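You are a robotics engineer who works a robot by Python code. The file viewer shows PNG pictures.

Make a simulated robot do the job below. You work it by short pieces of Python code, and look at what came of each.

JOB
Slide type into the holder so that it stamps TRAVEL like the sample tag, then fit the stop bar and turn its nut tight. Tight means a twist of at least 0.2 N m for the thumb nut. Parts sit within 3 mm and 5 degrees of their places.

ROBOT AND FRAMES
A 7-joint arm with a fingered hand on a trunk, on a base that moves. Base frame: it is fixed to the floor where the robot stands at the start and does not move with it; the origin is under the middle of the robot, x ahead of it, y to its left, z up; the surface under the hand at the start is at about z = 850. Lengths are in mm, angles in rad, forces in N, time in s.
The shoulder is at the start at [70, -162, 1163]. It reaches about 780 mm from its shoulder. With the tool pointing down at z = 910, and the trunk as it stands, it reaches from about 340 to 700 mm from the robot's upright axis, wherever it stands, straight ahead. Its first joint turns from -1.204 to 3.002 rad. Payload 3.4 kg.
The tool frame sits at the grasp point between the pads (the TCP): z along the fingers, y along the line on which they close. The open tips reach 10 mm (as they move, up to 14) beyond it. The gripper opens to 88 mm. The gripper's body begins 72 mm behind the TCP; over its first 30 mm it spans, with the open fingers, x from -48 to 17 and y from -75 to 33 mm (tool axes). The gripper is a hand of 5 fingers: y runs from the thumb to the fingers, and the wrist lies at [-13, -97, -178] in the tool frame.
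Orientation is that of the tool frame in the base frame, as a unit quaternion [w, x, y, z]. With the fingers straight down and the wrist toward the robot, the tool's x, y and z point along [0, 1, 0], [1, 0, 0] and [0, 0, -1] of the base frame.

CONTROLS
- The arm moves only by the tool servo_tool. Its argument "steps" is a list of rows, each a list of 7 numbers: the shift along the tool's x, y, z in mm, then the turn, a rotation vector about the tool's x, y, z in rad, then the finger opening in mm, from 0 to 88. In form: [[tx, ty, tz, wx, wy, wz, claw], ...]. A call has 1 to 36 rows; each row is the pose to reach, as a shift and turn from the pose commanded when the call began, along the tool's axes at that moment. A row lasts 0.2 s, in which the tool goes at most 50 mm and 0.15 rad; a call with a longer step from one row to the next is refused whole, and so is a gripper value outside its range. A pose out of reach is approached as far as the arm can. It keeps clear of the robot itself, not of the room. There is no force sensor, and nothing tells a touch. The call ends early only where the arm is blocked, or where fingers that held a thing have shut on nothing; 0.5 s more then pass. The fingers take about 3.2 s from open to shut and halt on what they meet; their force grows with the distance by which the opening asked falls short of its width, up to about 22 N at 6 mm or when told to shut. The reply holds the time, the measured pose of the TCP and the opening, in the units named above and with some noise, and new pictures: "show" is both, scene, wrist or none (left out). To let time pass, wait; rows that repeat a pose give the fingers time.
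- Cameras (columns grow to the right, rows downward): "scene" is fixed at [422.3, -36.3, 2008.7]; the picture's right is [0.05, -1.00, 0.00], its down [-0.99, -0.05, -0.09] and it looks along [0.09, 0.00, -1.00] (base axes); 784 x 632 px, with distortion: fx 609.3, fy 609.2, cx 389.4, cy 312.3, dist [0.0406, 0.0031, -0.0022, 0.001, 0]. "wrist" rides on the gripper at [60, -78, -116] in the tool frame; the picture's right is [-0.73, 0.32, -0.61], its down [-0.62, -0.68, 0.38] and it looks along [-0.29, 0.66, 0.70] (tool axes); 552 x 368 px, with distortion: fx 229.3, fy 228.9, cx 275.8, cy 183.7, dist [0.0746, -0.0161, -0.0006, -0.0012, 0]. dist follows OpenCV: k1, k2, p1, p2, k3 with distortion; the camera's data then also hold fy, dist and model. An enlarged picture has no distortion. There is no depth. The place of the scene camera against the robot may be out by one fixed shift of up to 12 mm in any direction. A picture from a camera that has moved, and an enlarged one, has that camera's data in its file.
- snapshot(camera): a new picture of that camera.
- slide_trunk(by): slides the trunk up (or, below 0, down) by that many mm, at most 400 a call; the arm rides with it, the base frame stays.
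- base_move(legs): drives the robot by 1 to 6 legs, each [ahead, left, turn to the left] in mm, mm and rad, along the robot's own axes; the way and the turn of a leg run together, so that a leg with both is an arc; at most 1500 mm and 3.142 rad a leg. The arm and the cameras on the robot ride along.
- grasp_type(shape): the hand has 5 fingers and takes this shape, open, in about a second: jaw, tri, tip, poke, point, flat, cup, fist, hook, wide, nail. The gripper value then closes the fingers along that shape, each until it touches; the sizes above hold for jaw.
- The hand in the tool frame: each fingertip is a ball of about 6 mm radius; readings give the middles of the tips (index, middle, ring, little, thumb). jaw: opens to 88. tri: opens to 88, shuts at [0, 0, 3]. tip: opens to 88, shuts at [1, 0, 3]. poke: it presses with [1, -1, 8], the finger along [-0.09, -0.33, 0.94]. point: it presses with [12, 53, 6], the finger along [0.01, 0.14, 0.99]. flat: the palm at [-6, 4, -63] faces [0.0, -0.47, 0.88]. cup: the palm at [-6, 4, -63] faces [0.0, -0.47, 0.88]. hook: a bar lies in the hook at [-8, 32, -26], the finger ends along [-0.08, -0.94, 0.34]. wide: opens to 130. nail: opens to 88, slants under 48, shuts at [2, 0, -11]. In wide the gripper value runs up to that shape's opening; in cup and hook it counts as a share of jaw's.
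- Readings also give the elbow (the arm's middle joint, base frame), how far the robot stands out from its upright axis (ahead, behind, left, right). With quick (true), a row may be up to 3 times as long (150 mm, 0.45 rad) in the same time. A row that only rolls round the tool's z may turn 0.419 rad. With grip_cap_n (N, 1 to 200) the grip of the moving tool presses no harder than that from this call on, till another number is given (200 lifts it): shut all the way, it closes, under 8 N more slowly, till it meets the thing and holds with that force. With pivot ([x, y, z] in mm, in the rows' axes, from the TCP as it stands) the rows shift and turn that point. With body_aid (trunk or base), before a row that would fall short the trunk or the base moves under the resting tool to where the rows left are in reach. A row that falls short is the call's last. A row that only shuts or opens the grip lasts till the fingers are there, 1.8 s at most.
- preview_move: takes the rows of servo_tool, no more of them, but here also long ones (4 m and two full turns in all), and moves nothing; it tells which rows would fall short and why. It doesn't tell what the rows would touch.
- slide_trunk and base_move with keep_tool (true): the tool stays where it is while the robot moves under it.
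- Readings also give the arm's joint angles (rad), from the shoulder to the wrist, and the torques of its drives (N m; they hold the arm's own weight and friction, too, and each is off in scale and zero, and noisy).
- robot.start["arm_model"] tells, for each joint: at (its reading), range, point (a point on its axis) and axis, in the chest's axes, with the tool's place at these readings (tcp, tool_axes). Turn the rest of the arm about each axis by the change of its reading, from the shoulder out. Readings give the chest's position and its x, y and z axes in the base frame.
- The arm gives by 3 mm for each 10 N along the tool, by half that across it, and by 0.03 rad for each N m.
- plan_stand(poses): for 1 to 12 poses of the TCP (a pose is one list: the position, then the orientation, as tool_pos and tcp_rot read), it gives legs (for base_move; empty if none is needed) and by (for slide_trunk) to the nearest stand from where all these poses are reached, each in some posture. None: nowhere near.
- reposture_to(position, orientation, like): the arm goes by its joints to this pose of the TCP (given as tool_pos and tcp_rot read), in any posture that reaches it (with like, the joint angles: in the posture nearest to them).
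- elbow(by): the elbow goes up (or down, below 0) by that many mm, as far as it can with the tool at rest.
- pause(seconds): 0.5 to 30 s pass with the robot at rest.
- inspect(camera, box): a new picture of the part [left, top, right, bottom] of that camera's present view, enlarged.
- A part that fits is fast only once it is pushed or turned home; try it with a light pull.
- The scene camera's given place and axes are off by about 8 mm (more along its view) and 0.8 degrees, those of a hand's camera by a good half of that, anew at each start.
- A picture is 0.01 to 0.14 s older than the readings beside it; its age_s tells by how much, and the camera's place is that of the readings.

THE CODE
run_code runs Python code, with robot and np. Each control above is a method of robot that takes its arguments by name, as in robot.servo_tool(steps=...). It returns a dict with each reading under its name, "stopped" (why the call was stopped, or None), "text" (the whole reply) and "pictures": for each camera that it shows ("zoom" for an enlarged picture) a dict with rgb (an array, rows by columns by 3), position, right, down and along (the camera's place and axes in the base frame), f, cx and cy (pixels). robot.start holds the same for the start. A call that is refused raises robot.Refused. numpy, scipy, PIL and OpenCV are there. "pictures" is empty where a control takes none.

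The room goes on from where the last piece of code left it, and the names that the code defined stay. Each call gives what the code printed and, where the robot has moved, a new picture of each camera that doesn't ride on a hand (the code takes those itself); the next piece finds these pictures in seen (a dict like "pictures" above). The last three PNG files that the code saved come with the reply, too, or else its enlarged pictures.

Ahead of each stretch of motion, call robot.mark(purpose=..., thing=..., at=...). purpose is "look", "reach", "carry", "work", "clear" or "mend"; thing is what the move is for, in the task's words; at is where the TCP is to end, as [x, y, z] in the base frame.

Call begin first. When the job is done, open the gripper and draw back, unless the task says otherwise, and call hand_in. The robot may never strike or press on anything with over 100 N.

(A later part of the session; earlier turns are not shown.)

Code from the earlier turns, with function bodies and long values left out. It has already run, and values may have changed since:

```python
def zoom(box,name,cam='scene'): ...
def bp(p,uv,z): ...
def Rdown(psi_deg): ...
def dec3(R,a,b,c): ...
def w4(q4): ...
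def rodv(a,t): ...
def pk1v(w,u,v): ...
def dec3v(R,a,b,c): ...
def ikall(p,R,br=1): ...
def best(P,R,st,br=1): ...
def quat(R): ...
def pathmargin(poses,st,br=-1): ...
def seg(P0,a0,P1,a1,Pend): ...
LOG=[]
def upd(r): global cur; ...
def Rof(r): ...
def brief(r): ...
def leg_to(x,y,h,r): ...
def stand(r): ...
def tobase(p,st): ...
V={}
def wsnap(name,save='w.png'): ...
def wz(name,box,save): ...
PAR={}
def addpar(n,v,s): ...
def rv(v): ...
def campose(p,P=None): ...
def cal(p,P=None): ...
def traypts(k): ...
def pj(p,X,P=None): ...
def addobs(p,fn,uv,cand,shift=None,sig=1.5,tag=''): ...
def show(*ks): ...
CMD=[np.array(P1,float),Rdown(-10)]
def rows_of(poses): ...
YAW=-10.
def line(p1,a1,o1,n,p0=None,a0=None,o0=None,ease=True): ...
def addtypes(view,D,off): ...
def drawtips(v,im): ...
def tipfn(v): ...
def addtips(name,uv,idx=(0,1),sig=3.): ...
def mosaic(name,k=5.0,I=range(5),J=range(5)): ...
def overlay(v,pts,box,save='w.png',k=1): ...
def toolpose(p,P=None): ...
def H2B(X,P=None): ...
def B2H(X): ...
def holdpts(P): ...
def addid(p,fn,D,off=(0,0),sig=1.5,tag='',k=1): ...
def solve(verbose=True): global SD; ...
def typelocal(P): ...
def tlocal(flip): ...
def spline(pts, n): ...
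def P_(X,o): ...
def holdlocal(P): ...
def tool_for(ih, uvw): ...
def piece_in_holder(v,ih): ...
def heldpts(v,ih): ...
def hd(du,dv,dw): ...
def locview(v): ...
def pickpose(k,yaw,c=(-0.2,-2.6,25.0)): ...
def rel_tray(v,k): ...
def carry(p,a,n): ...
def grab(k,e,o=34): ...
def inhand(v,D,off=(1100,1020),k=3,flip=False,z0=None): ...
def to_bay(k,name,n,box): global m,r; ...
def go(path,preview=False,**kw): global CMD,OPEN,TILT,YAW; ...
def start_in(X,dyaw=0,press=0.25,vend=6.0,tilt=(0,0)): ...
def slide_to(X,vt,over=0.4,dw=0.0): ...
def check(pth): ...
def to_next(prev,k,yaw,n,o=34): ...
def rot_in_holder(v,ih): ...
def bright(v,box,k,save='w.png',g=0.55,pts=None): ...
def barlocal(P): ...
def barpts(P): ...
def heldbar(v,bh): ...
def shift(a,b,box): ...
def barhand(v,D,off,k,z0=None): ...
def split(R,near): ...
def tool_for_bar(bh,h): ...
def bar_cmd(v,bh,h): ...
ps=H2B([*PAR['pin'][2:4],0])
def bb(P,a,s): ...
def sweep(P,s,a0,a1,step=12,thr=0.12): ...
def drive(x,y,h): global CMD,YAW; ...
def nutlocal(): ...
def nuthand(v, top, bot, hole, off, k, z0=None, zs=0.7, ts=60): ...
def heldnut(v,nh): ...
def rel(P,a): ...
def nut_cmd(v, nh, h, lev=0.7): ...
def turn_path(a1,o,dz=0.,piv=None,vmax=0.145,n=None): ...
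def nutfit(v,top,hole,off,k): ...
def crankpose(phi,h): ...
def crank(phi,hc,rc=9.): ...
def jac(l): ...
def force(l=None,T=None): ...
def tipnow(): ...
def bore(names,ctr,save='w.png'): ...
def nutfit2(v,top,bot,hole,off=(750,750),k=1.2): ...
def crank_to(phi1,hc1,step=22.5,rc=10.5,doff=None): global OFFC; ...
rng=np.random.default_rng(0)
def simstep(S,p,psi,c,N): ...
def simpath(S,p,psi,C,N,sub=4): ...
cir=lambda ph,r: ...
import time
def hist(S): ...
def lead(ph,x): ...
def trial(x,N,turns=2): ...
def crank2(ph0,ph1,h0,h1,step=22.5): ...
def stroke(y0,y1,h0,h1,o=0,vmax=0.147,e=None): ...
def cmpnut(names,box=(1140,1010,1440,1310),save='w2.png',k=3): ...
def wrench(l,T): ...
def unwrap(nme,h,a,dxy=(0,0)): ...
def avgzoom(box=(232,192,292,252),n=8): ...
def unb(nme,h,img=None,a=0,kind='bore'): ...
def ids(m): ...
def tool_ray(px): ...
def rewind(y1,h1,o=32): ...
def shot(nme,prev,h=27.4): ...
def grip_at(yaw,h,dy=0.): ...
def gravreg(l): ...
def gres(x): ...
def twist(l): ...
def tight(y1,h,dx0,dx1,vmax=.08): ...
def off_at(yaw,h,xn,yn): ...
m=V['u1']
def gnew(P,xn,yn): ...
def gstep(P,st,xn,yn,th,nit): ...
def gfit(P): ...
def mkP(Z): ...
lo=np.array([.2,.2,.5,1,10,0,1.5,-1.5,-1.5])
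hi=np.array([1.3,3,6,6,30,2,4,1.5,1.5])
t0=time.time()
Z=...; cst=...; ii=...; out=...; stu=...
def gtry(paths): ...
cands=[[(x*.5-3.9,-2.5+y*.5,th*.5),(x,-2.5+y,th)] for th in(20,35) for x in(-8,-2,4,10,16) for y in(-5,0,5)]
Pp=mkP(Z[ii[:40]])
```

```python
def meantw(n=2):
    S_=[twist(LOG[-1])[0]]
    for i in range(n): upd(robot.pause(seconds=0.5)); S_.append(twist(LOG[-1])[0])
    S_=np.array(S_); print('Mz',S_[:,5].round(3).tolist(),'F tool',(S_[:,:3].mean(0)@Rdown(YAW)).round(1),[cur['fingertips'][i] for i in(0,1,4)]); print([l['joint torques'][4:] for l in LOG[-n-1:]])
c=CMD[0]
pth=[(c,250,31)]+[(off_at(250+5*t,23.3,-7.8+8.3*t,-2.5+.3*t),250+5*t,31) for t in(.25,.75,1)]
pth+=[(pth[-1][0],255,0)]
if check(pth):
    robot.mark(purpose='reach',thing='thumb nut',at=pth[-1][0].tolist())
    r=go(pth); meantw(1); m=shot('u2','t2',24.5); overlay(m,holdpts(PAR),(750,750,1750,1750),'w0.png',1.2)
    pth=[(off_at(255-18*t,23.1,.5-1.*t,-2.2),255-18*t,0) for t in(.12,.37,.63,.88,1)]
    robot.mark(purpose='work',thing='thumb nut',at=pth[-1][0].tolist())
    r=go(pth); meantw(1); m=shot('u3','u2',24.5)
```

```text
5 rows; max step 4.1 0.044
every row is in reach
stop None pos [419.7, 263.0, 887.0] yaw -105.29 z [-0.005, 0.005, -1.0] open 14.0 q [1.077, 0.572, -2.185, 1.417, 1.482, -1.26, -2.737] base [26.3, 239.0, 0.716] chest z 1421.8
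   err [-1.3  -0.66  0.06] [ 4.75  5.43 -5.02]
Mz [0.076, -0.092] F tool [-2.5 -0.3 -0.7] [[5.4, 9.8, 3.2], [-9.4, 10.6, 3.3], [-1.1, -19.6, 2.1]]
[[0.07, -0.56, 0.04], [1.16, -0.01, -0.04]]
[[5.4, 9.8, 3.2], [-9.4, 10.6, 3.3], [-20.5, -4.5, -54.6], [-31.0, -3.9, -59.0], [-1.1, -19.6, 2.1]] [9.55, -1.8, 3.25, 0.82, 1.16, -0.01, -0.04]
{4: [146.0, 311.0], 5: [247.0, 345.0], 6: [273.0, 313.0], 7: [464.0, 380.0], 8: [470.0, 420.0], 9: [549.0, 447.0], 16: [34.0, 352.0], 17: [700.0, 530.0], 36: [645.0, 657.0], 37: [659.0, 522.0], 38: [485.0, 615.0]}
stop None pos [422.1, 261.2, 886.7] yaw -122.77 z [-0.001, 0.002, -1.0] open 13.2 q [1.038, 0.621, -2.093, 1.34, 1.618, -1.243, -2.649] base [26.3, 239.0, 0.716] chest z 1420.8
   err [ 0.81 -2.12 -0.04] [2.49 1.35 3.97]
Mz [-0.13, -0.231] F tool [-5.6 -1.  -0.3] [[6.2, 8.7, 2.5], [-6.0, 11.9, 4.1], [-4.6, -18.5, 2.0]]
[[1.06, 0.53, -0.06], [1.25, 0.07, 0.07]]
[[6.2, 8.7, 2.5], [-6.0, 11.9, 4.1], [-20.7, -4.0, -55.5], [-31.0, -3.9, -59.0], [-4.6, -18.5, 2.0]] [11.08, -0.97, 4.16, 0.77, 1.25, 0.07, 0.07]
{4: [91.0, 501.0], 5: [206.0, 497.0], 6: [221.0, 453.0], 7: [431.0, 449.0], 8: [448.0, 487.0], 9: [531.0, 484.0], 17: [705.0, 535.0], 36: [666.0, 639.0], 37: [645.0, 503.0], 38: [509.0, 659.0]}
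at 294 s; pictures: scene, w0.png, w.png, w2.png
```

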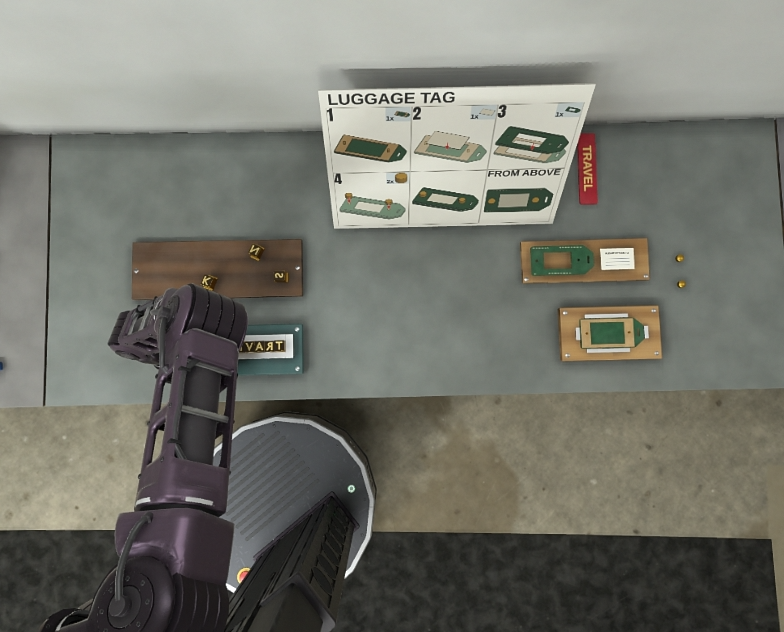

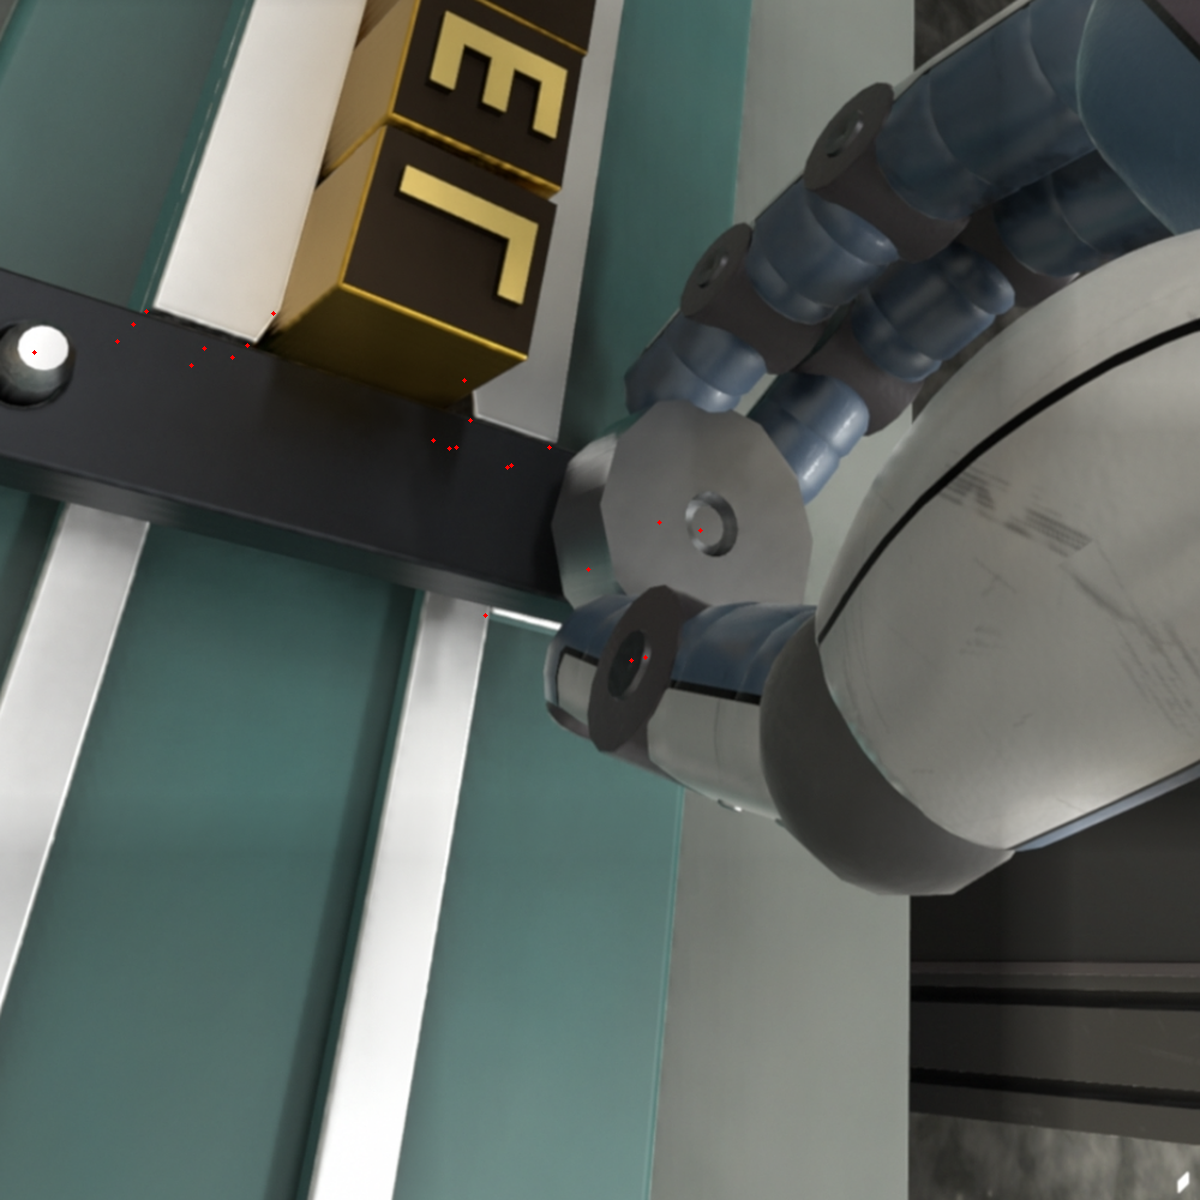

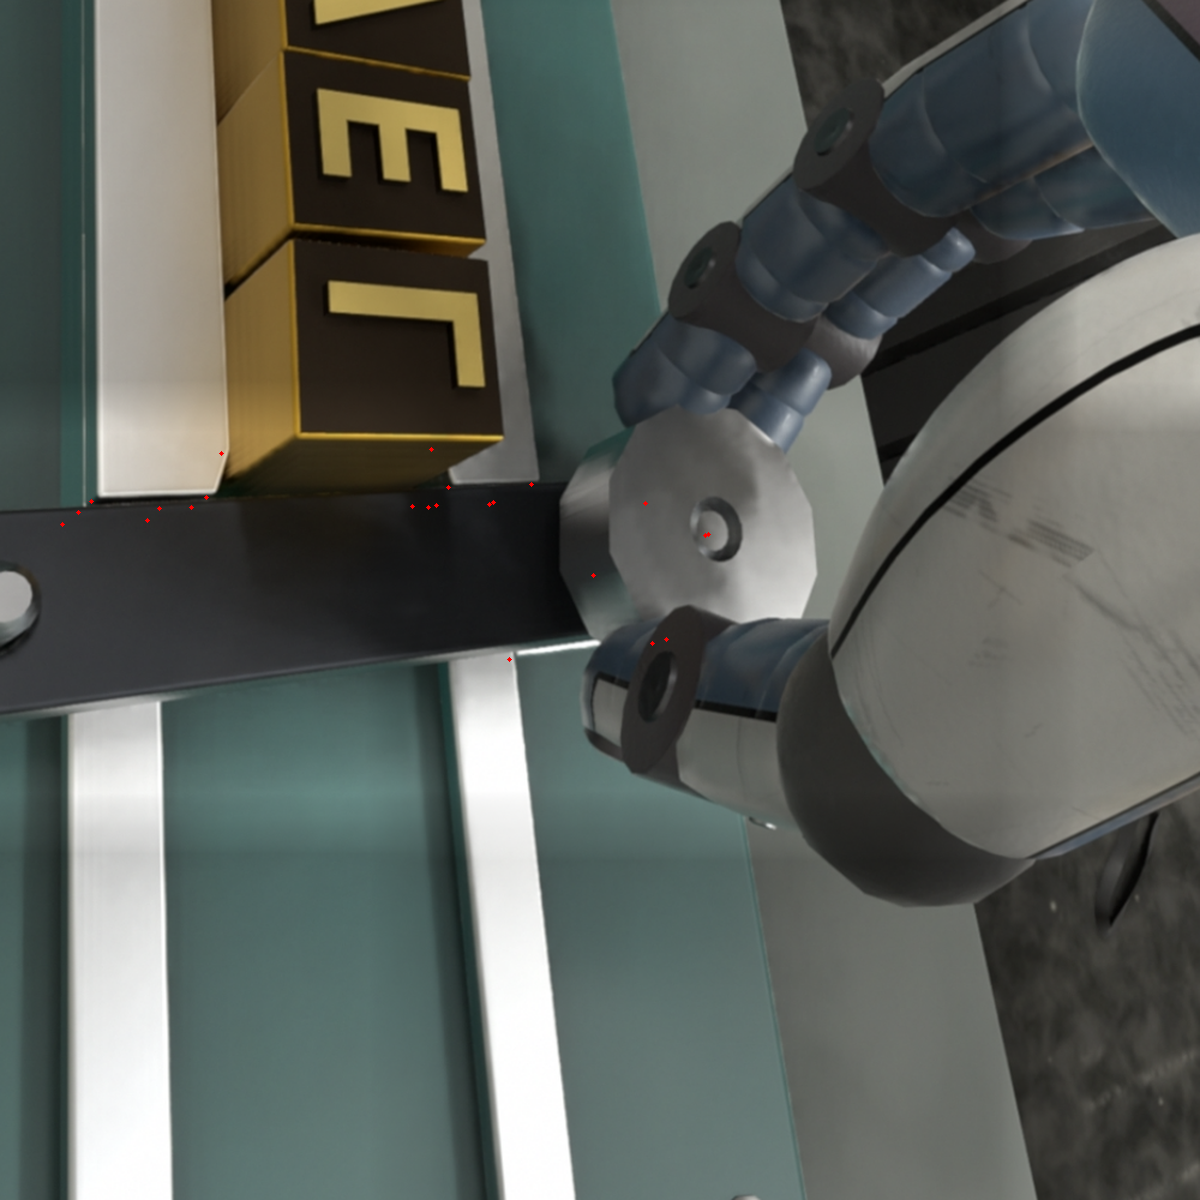

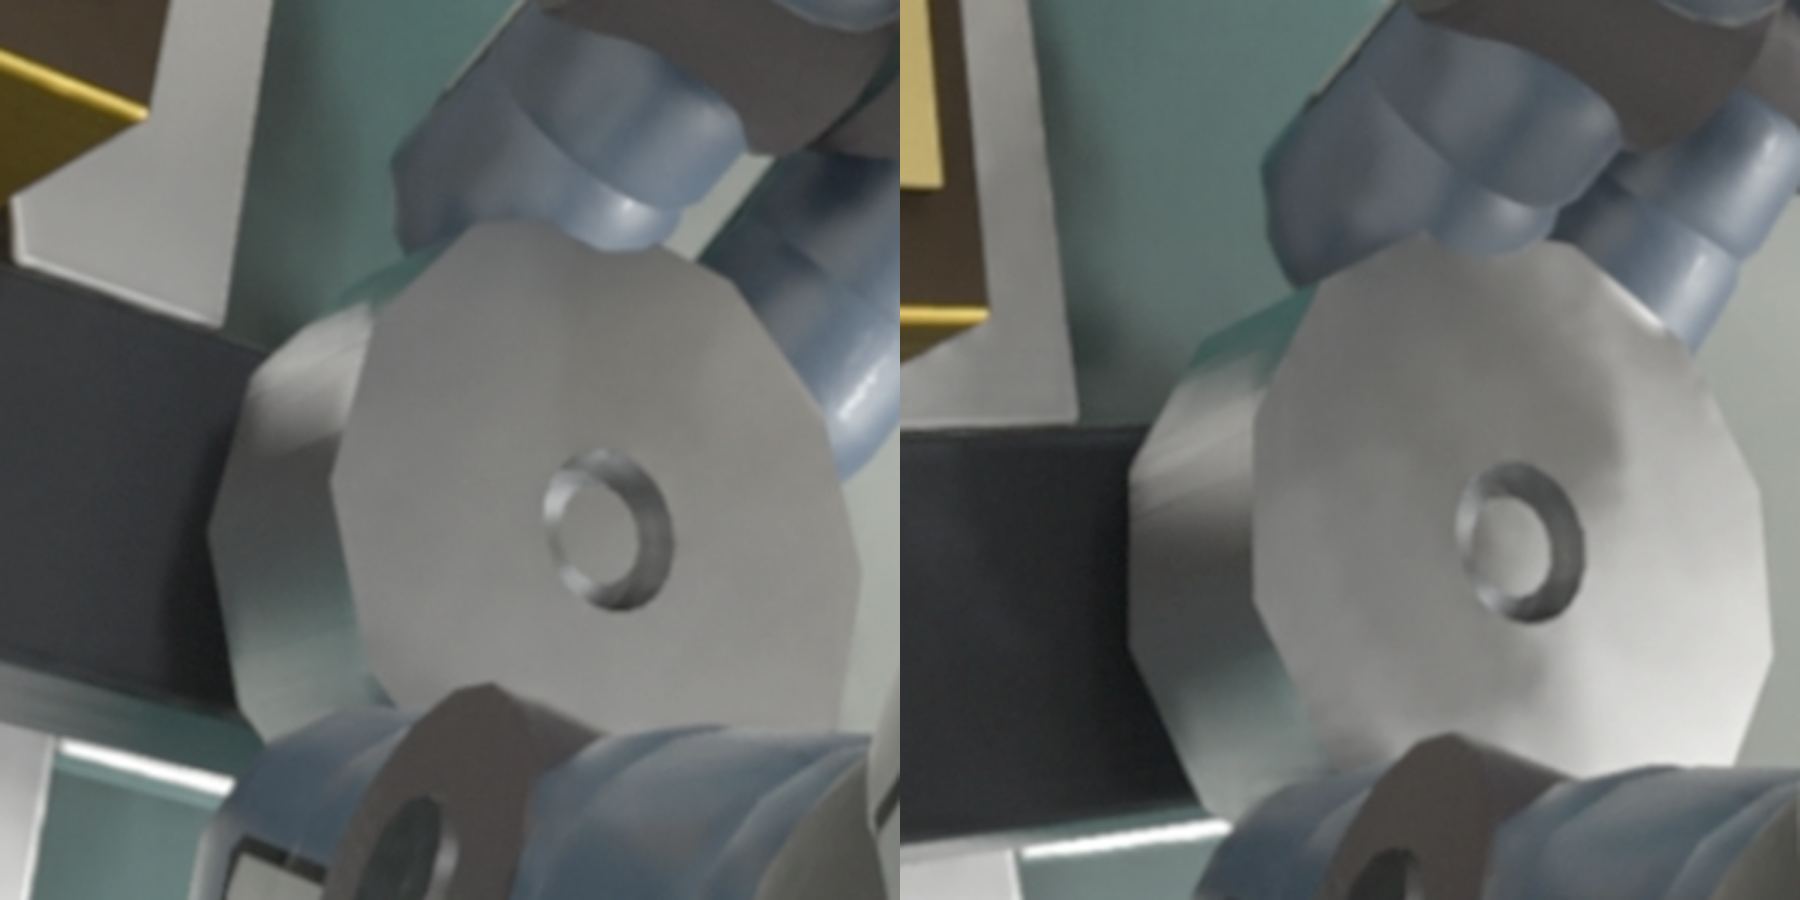

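```python
m=V['u3']
addid(m,holdpts,{4:(99,497),5:(214,494),6:(228,450),8:(453,484),9:(539,480),38:(515,654)},(750,750),k=1.2,tag='u3'); locview(m)
xb=nutfit(m,[(354,420),(355,599),(423,286),(873,651),(859,483),(672,243)],[(620,542)],(1140,1010),3)
pt,Rt=toolpose(m); print('stud in tool',(ps+[0,0,21]-pt)@Rt)
pth=[(off_at(237-10*t,23.1,-.5-.3*t,-2.2),237-10*t,0) for t in(.25,.75,1)]
robot.mark(purpose='work',thing='thumb nut',at=pth[-1][0].tolist())
r=go(pth); meantw(1); m=shot('u4','u3',24.5)
```

```text
vu3 [ 0.57  0.35 -0.28  0.39 -0.76 -1.65] sd [0.2  0.17 0.48 3.93 3.86 2.91] maxres 1.0
nut top h 25.06 flat normal 25.4 (mod 30) [ 0.02 -0.08] maxres 1.3
stud in tool [-3.5  -3.32  2.16]
stop None pos [421.4, 261.8, 885.8] yaw -132.45 z [-0.002, -0.006, -1.0] open 13.3 q [1.014, 0.649, -2.04, 1.306, 1.693, -1.23, -2.597] base [26.3, 239.1, 0.716] chest z 1420.7
   err [ 0.23 -1.36 -0.94] [-5.58  2.2   9.54]
Mz [-0.369, -0.274] F tool [-3.6 -0.  -1.2] [[7.2, 9.2, 2.4], [-10.2, 11.6, 3.1], [-4.0, -19.0, 1.5]]
[[1.14, 0.04, 0.23], [0.94, -0.1, 0.21]]
[[7.2, 9.2, 2.4], [-10.2, 11.6, 3.1], [-20.7, -4.0, -55.5], [-31.0, -3.9, -59.0], [-4.0, -19.0, 1.5]] [11.22, -0.21, 3.86, 0.31, 0.94, -0.1, 0.21]
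{4: [84.0, 598.0], 5: [202.0, 570.0], 6: [209.0, 522.0], 7: [421.0, 476.0], 8: [444.0, 512.0], 9: [526.0, 492.0], 16: [5.0, 729.0], 17: [708.0, 521.0], 19: [818.0, 1174.0], 36: [674.0, 613.0], 37: [636.0, 481.0], 38: [525.0, 664.0]}
at 295 s; pictures: scene, w.png, w2.png
```

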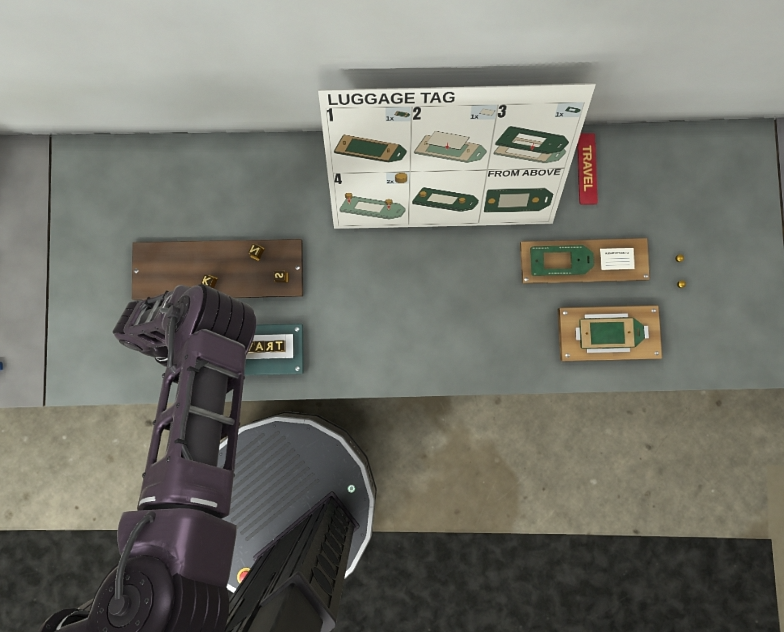

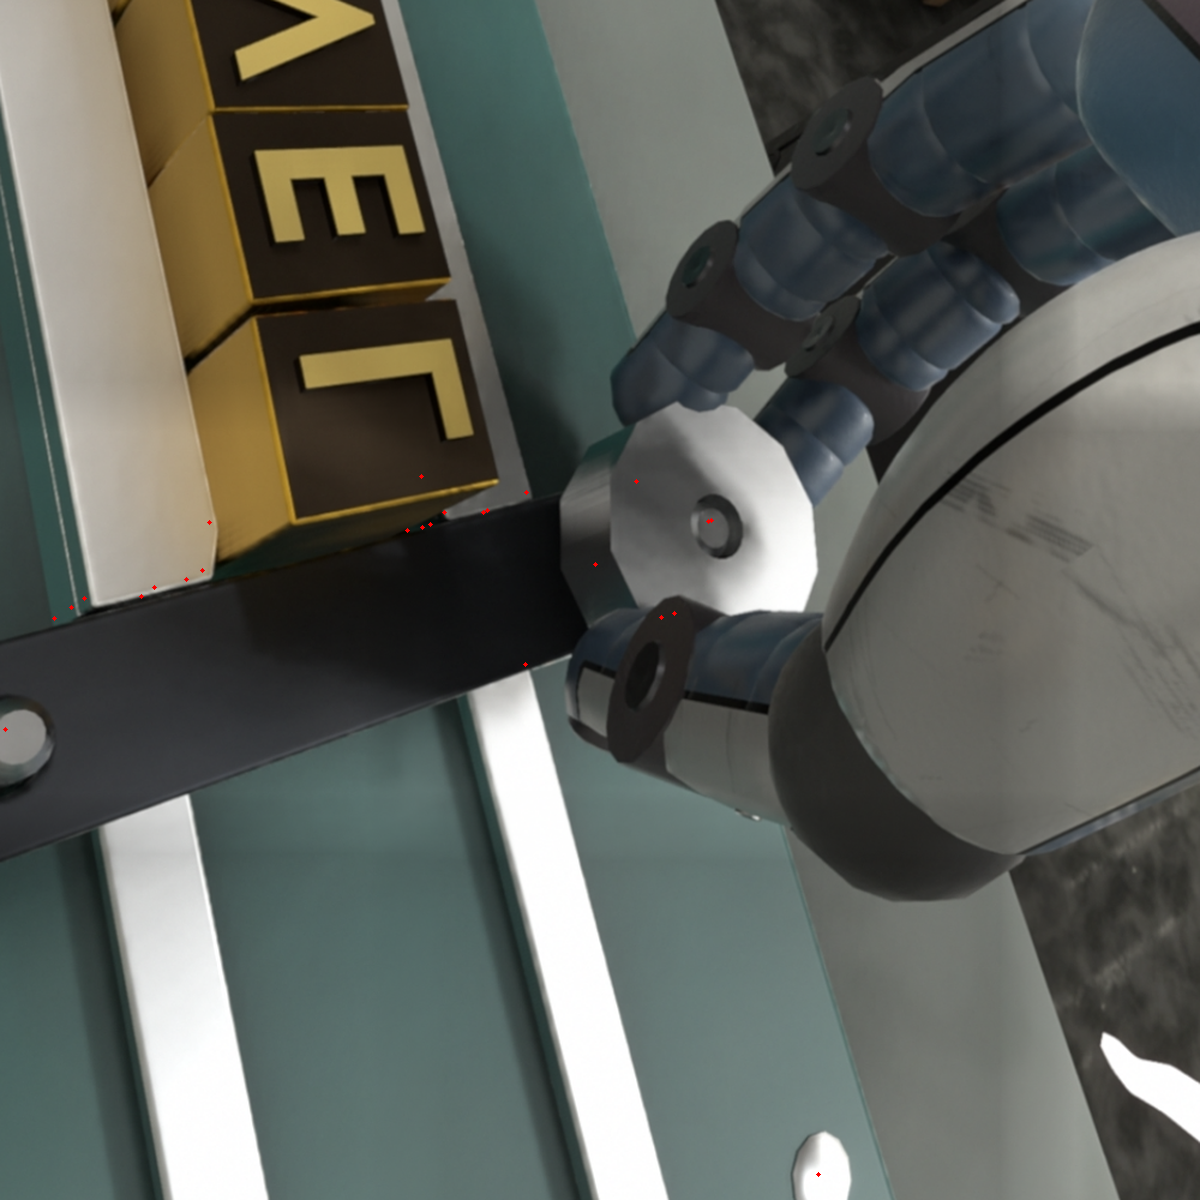

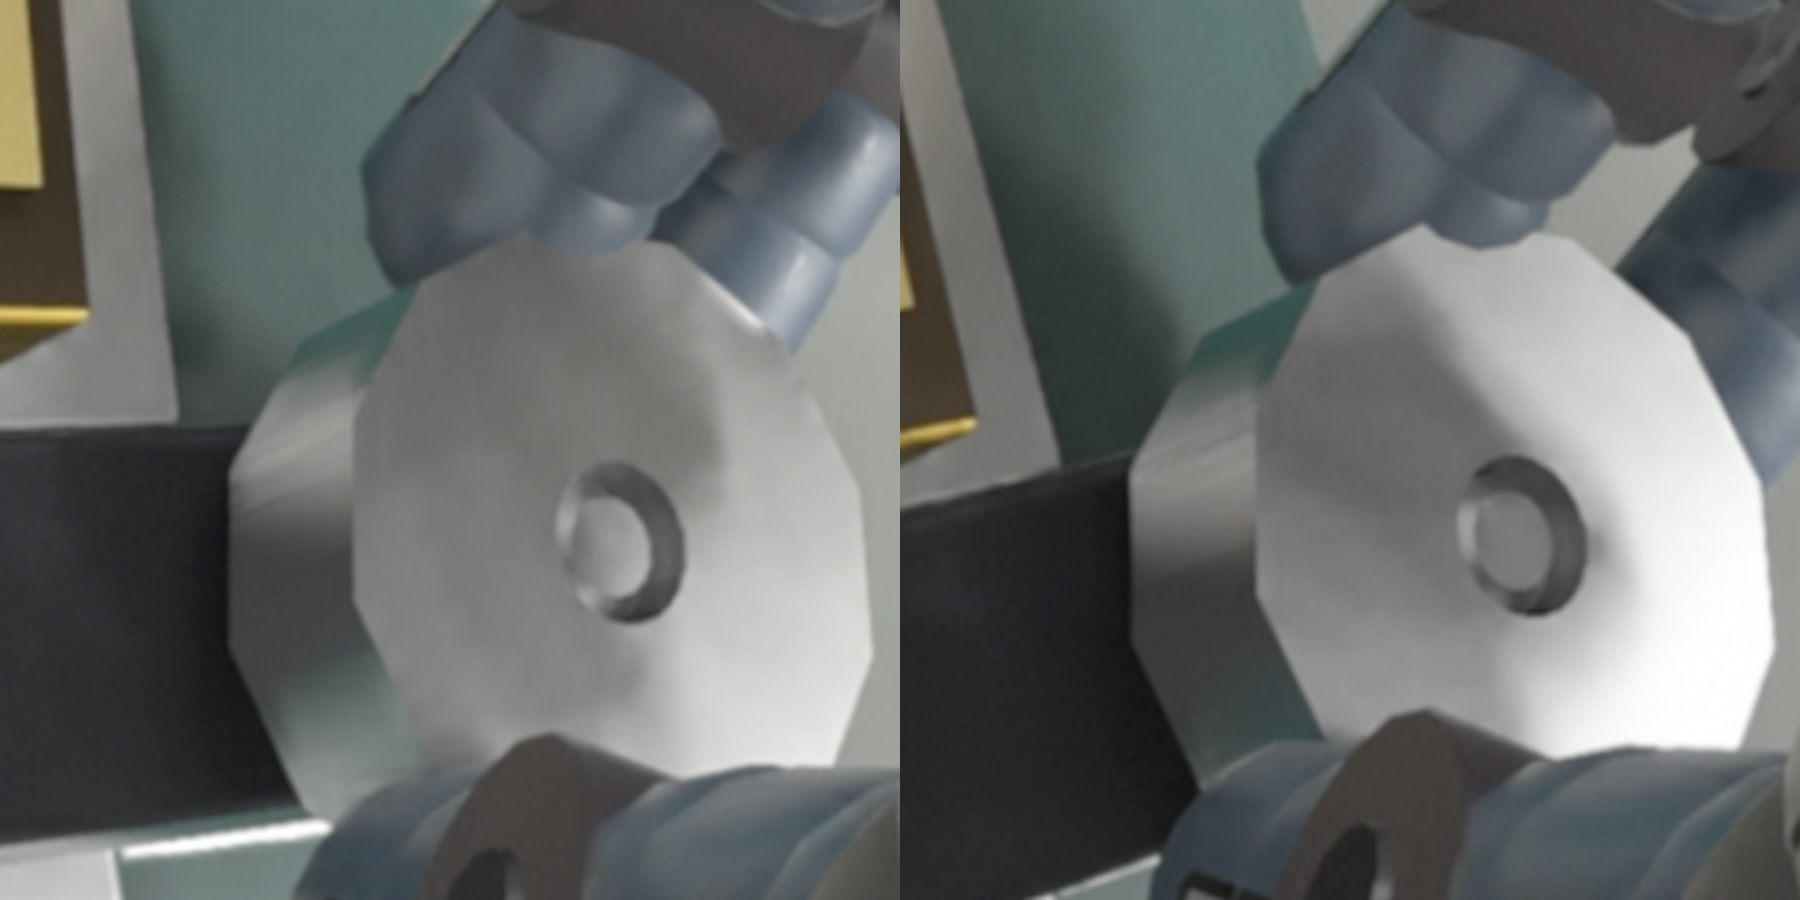

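```python
m=V['u4']
addid(m,holdpts,{4:(92,607),5:(211,579),6:(217,530),8:(449,518),9:(531,497),38:(528,670),19:(821,1178),16:(16,738)},(750,750),k=1.2,tag='u4'); locview(m)
xb=nutfit(m,[(356,415),(359,591),(424,278),(875,643),(862,478),(673,240),(784,330)],[(622,536)],(1140,1010),3)
c=CMD[0]; c1=off_at(227,38,0,-.5); end=np.array([400,360,990.])
pth=[(c,227,34)]+P_(spline([np.r_[c1,227],np.r_[c1+[0,5,50],227],np.r_[end,227]],10),34)
pth=[(p,y,min(34+max(0,i-2)*4,60)) for i,(p,y,o) in enumerate(pth)]
print(np.array([p[0]-ps for p in pth]).round(1))
if check(pth):
    robot.mark(purpose='clear',thing='thumb nut',at=end.tolist())
    r=go(pth)
    m=mosaic('z1'); overlay(m,None,(300,300,1900,1600),'w.png',1)
    zoom([170,310,315,390],'z.png'); zoom([110,70,710,410],'z2.png')
```

```text
vu4 [ 0.68 -0.7   0.39  0.87  1.69 -1.42] sd [0.14 0.09 0.32 3.12 3.8  1.78] maxres 1.1
nut top h 24.92 flat normal 16.0 (mod 30) [-0.   -0.07] maxres 1.4
[[ -0.5  -2.5  23.1]
 [ -0.3  -2.1  27.1]
 [ -0.   -0.7  39.2]
 [  0.1   1.   55.3]
 [ -0.4   4.7  71.2]
 [ -3.3  17.6  85. ]
 [ -7.3  34.7  96.8]
 [-11.8  53.6 107.4]
 [-16.6  73.6 117.2]
 [-20.4  89.1 124.1]
 [-21.6  94.3 126.4]]
11 rows; max step 22.8 0.0
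every row is in reach
stop None pos [400.7, 359.4, 991.3] yaw -133.07 z [-0.005, -0.002, -1.0] open 57.8 q [1.349, 0.51, -2.159, 1.499, 1.936, -1.297, -2.391] base [26.3, 239.0, 0.716] chest z 1420.8
   err [ 0.7 -0.6  1.3] [-2.26  5.19 -1.23]
at 298 s; pictures: scene, w.png, z.png, z2.png
```

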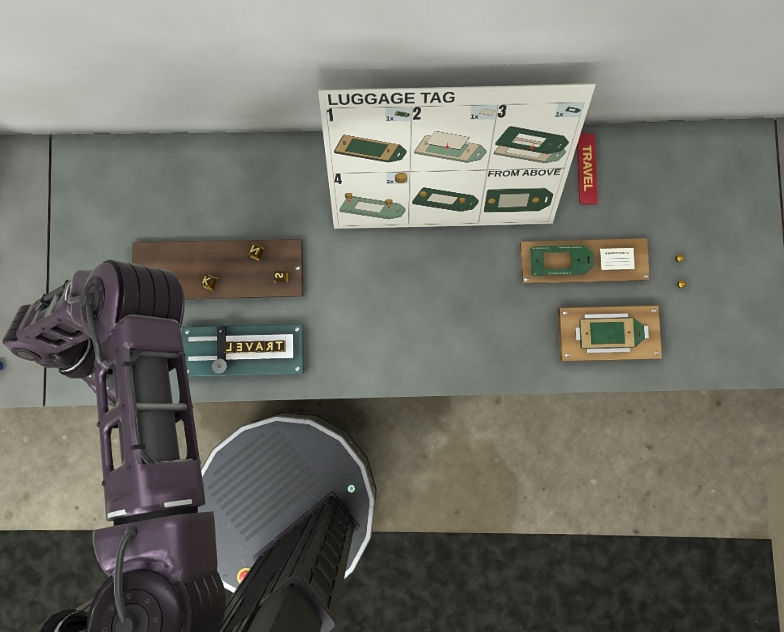

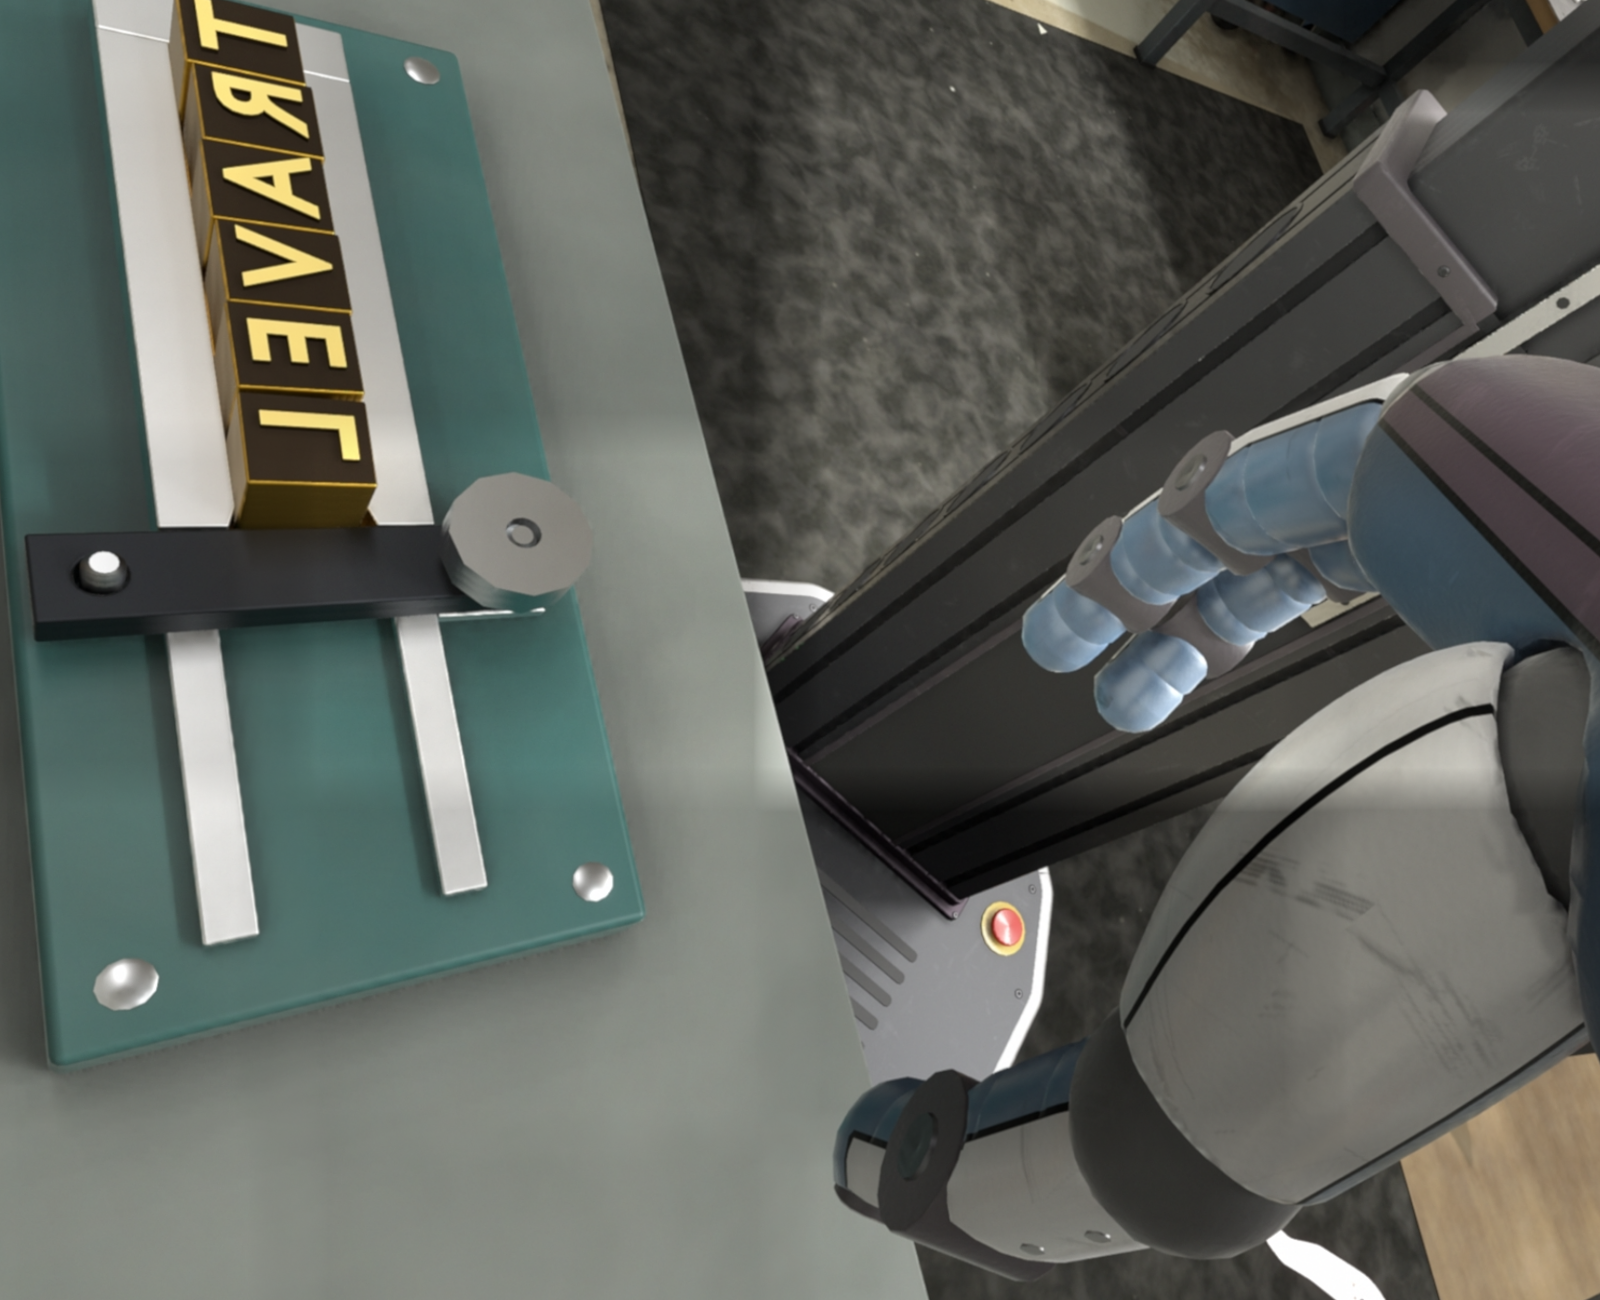

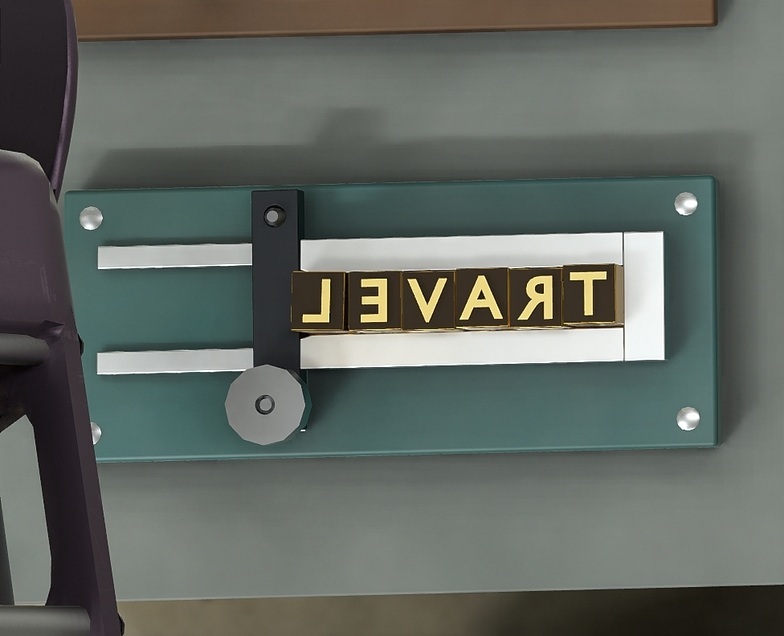

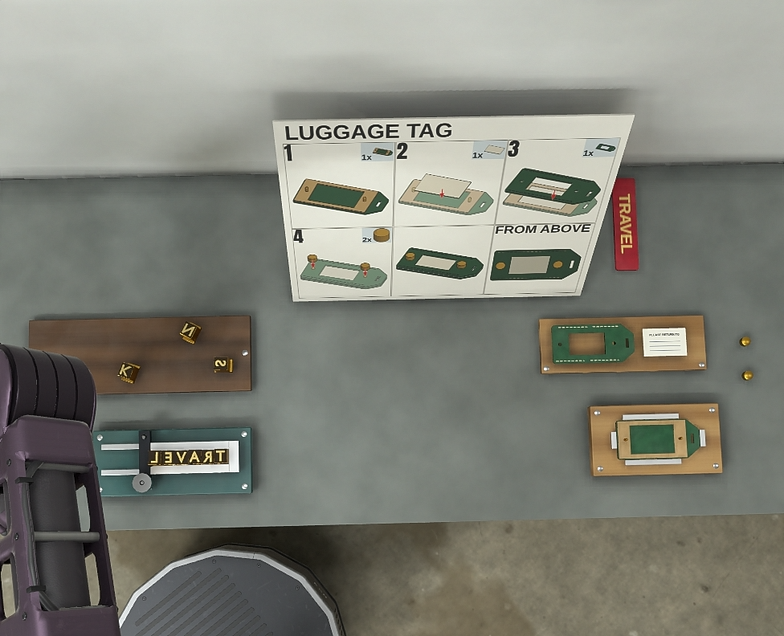

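```python
m=V['z1']
addid(m,holdpts,{16:(103,563),4:(160,527),5:(230,525),8:(377,523),9:(434,524),18:(126,983),19:(593,881),0:(204,945),1:(258,935),2:(445,894),3:(486,886)},(300,300),k=1,tag='z1'); locview(m)
xb=nutfit(m,[(513,472),(547,479),(575,502),(478,482),(455,505),(450,535),(464,567),(494,591),(531,598),(566,588),(587,564)],[(524,532)],(300,300),1)
print('L corners',[(bp(cal(m),np.array(u,float)+300,ps[2]+25.6)-ps).round(2) for u in ((376,486),(246,481))])
```

```text
vz1 [ 0.57 -0.17 -0.69  1.5  -1.16  0.98] sd [0.45 0.43 0.49 3.46 3.45 1.77] maxres 1.9
nut top h 24.26 flat normal 17.4 (mod 30) [ 0.12 -0.11] maxres 3.8
L corners [array([25.26, -8.22, 25.6 ]), array([45.1 , -7.64, 25.6 ])]
at 298 s; pictures: none, as the robot has not moved
```

Request:
hand_in()

```text
Handed in.
```

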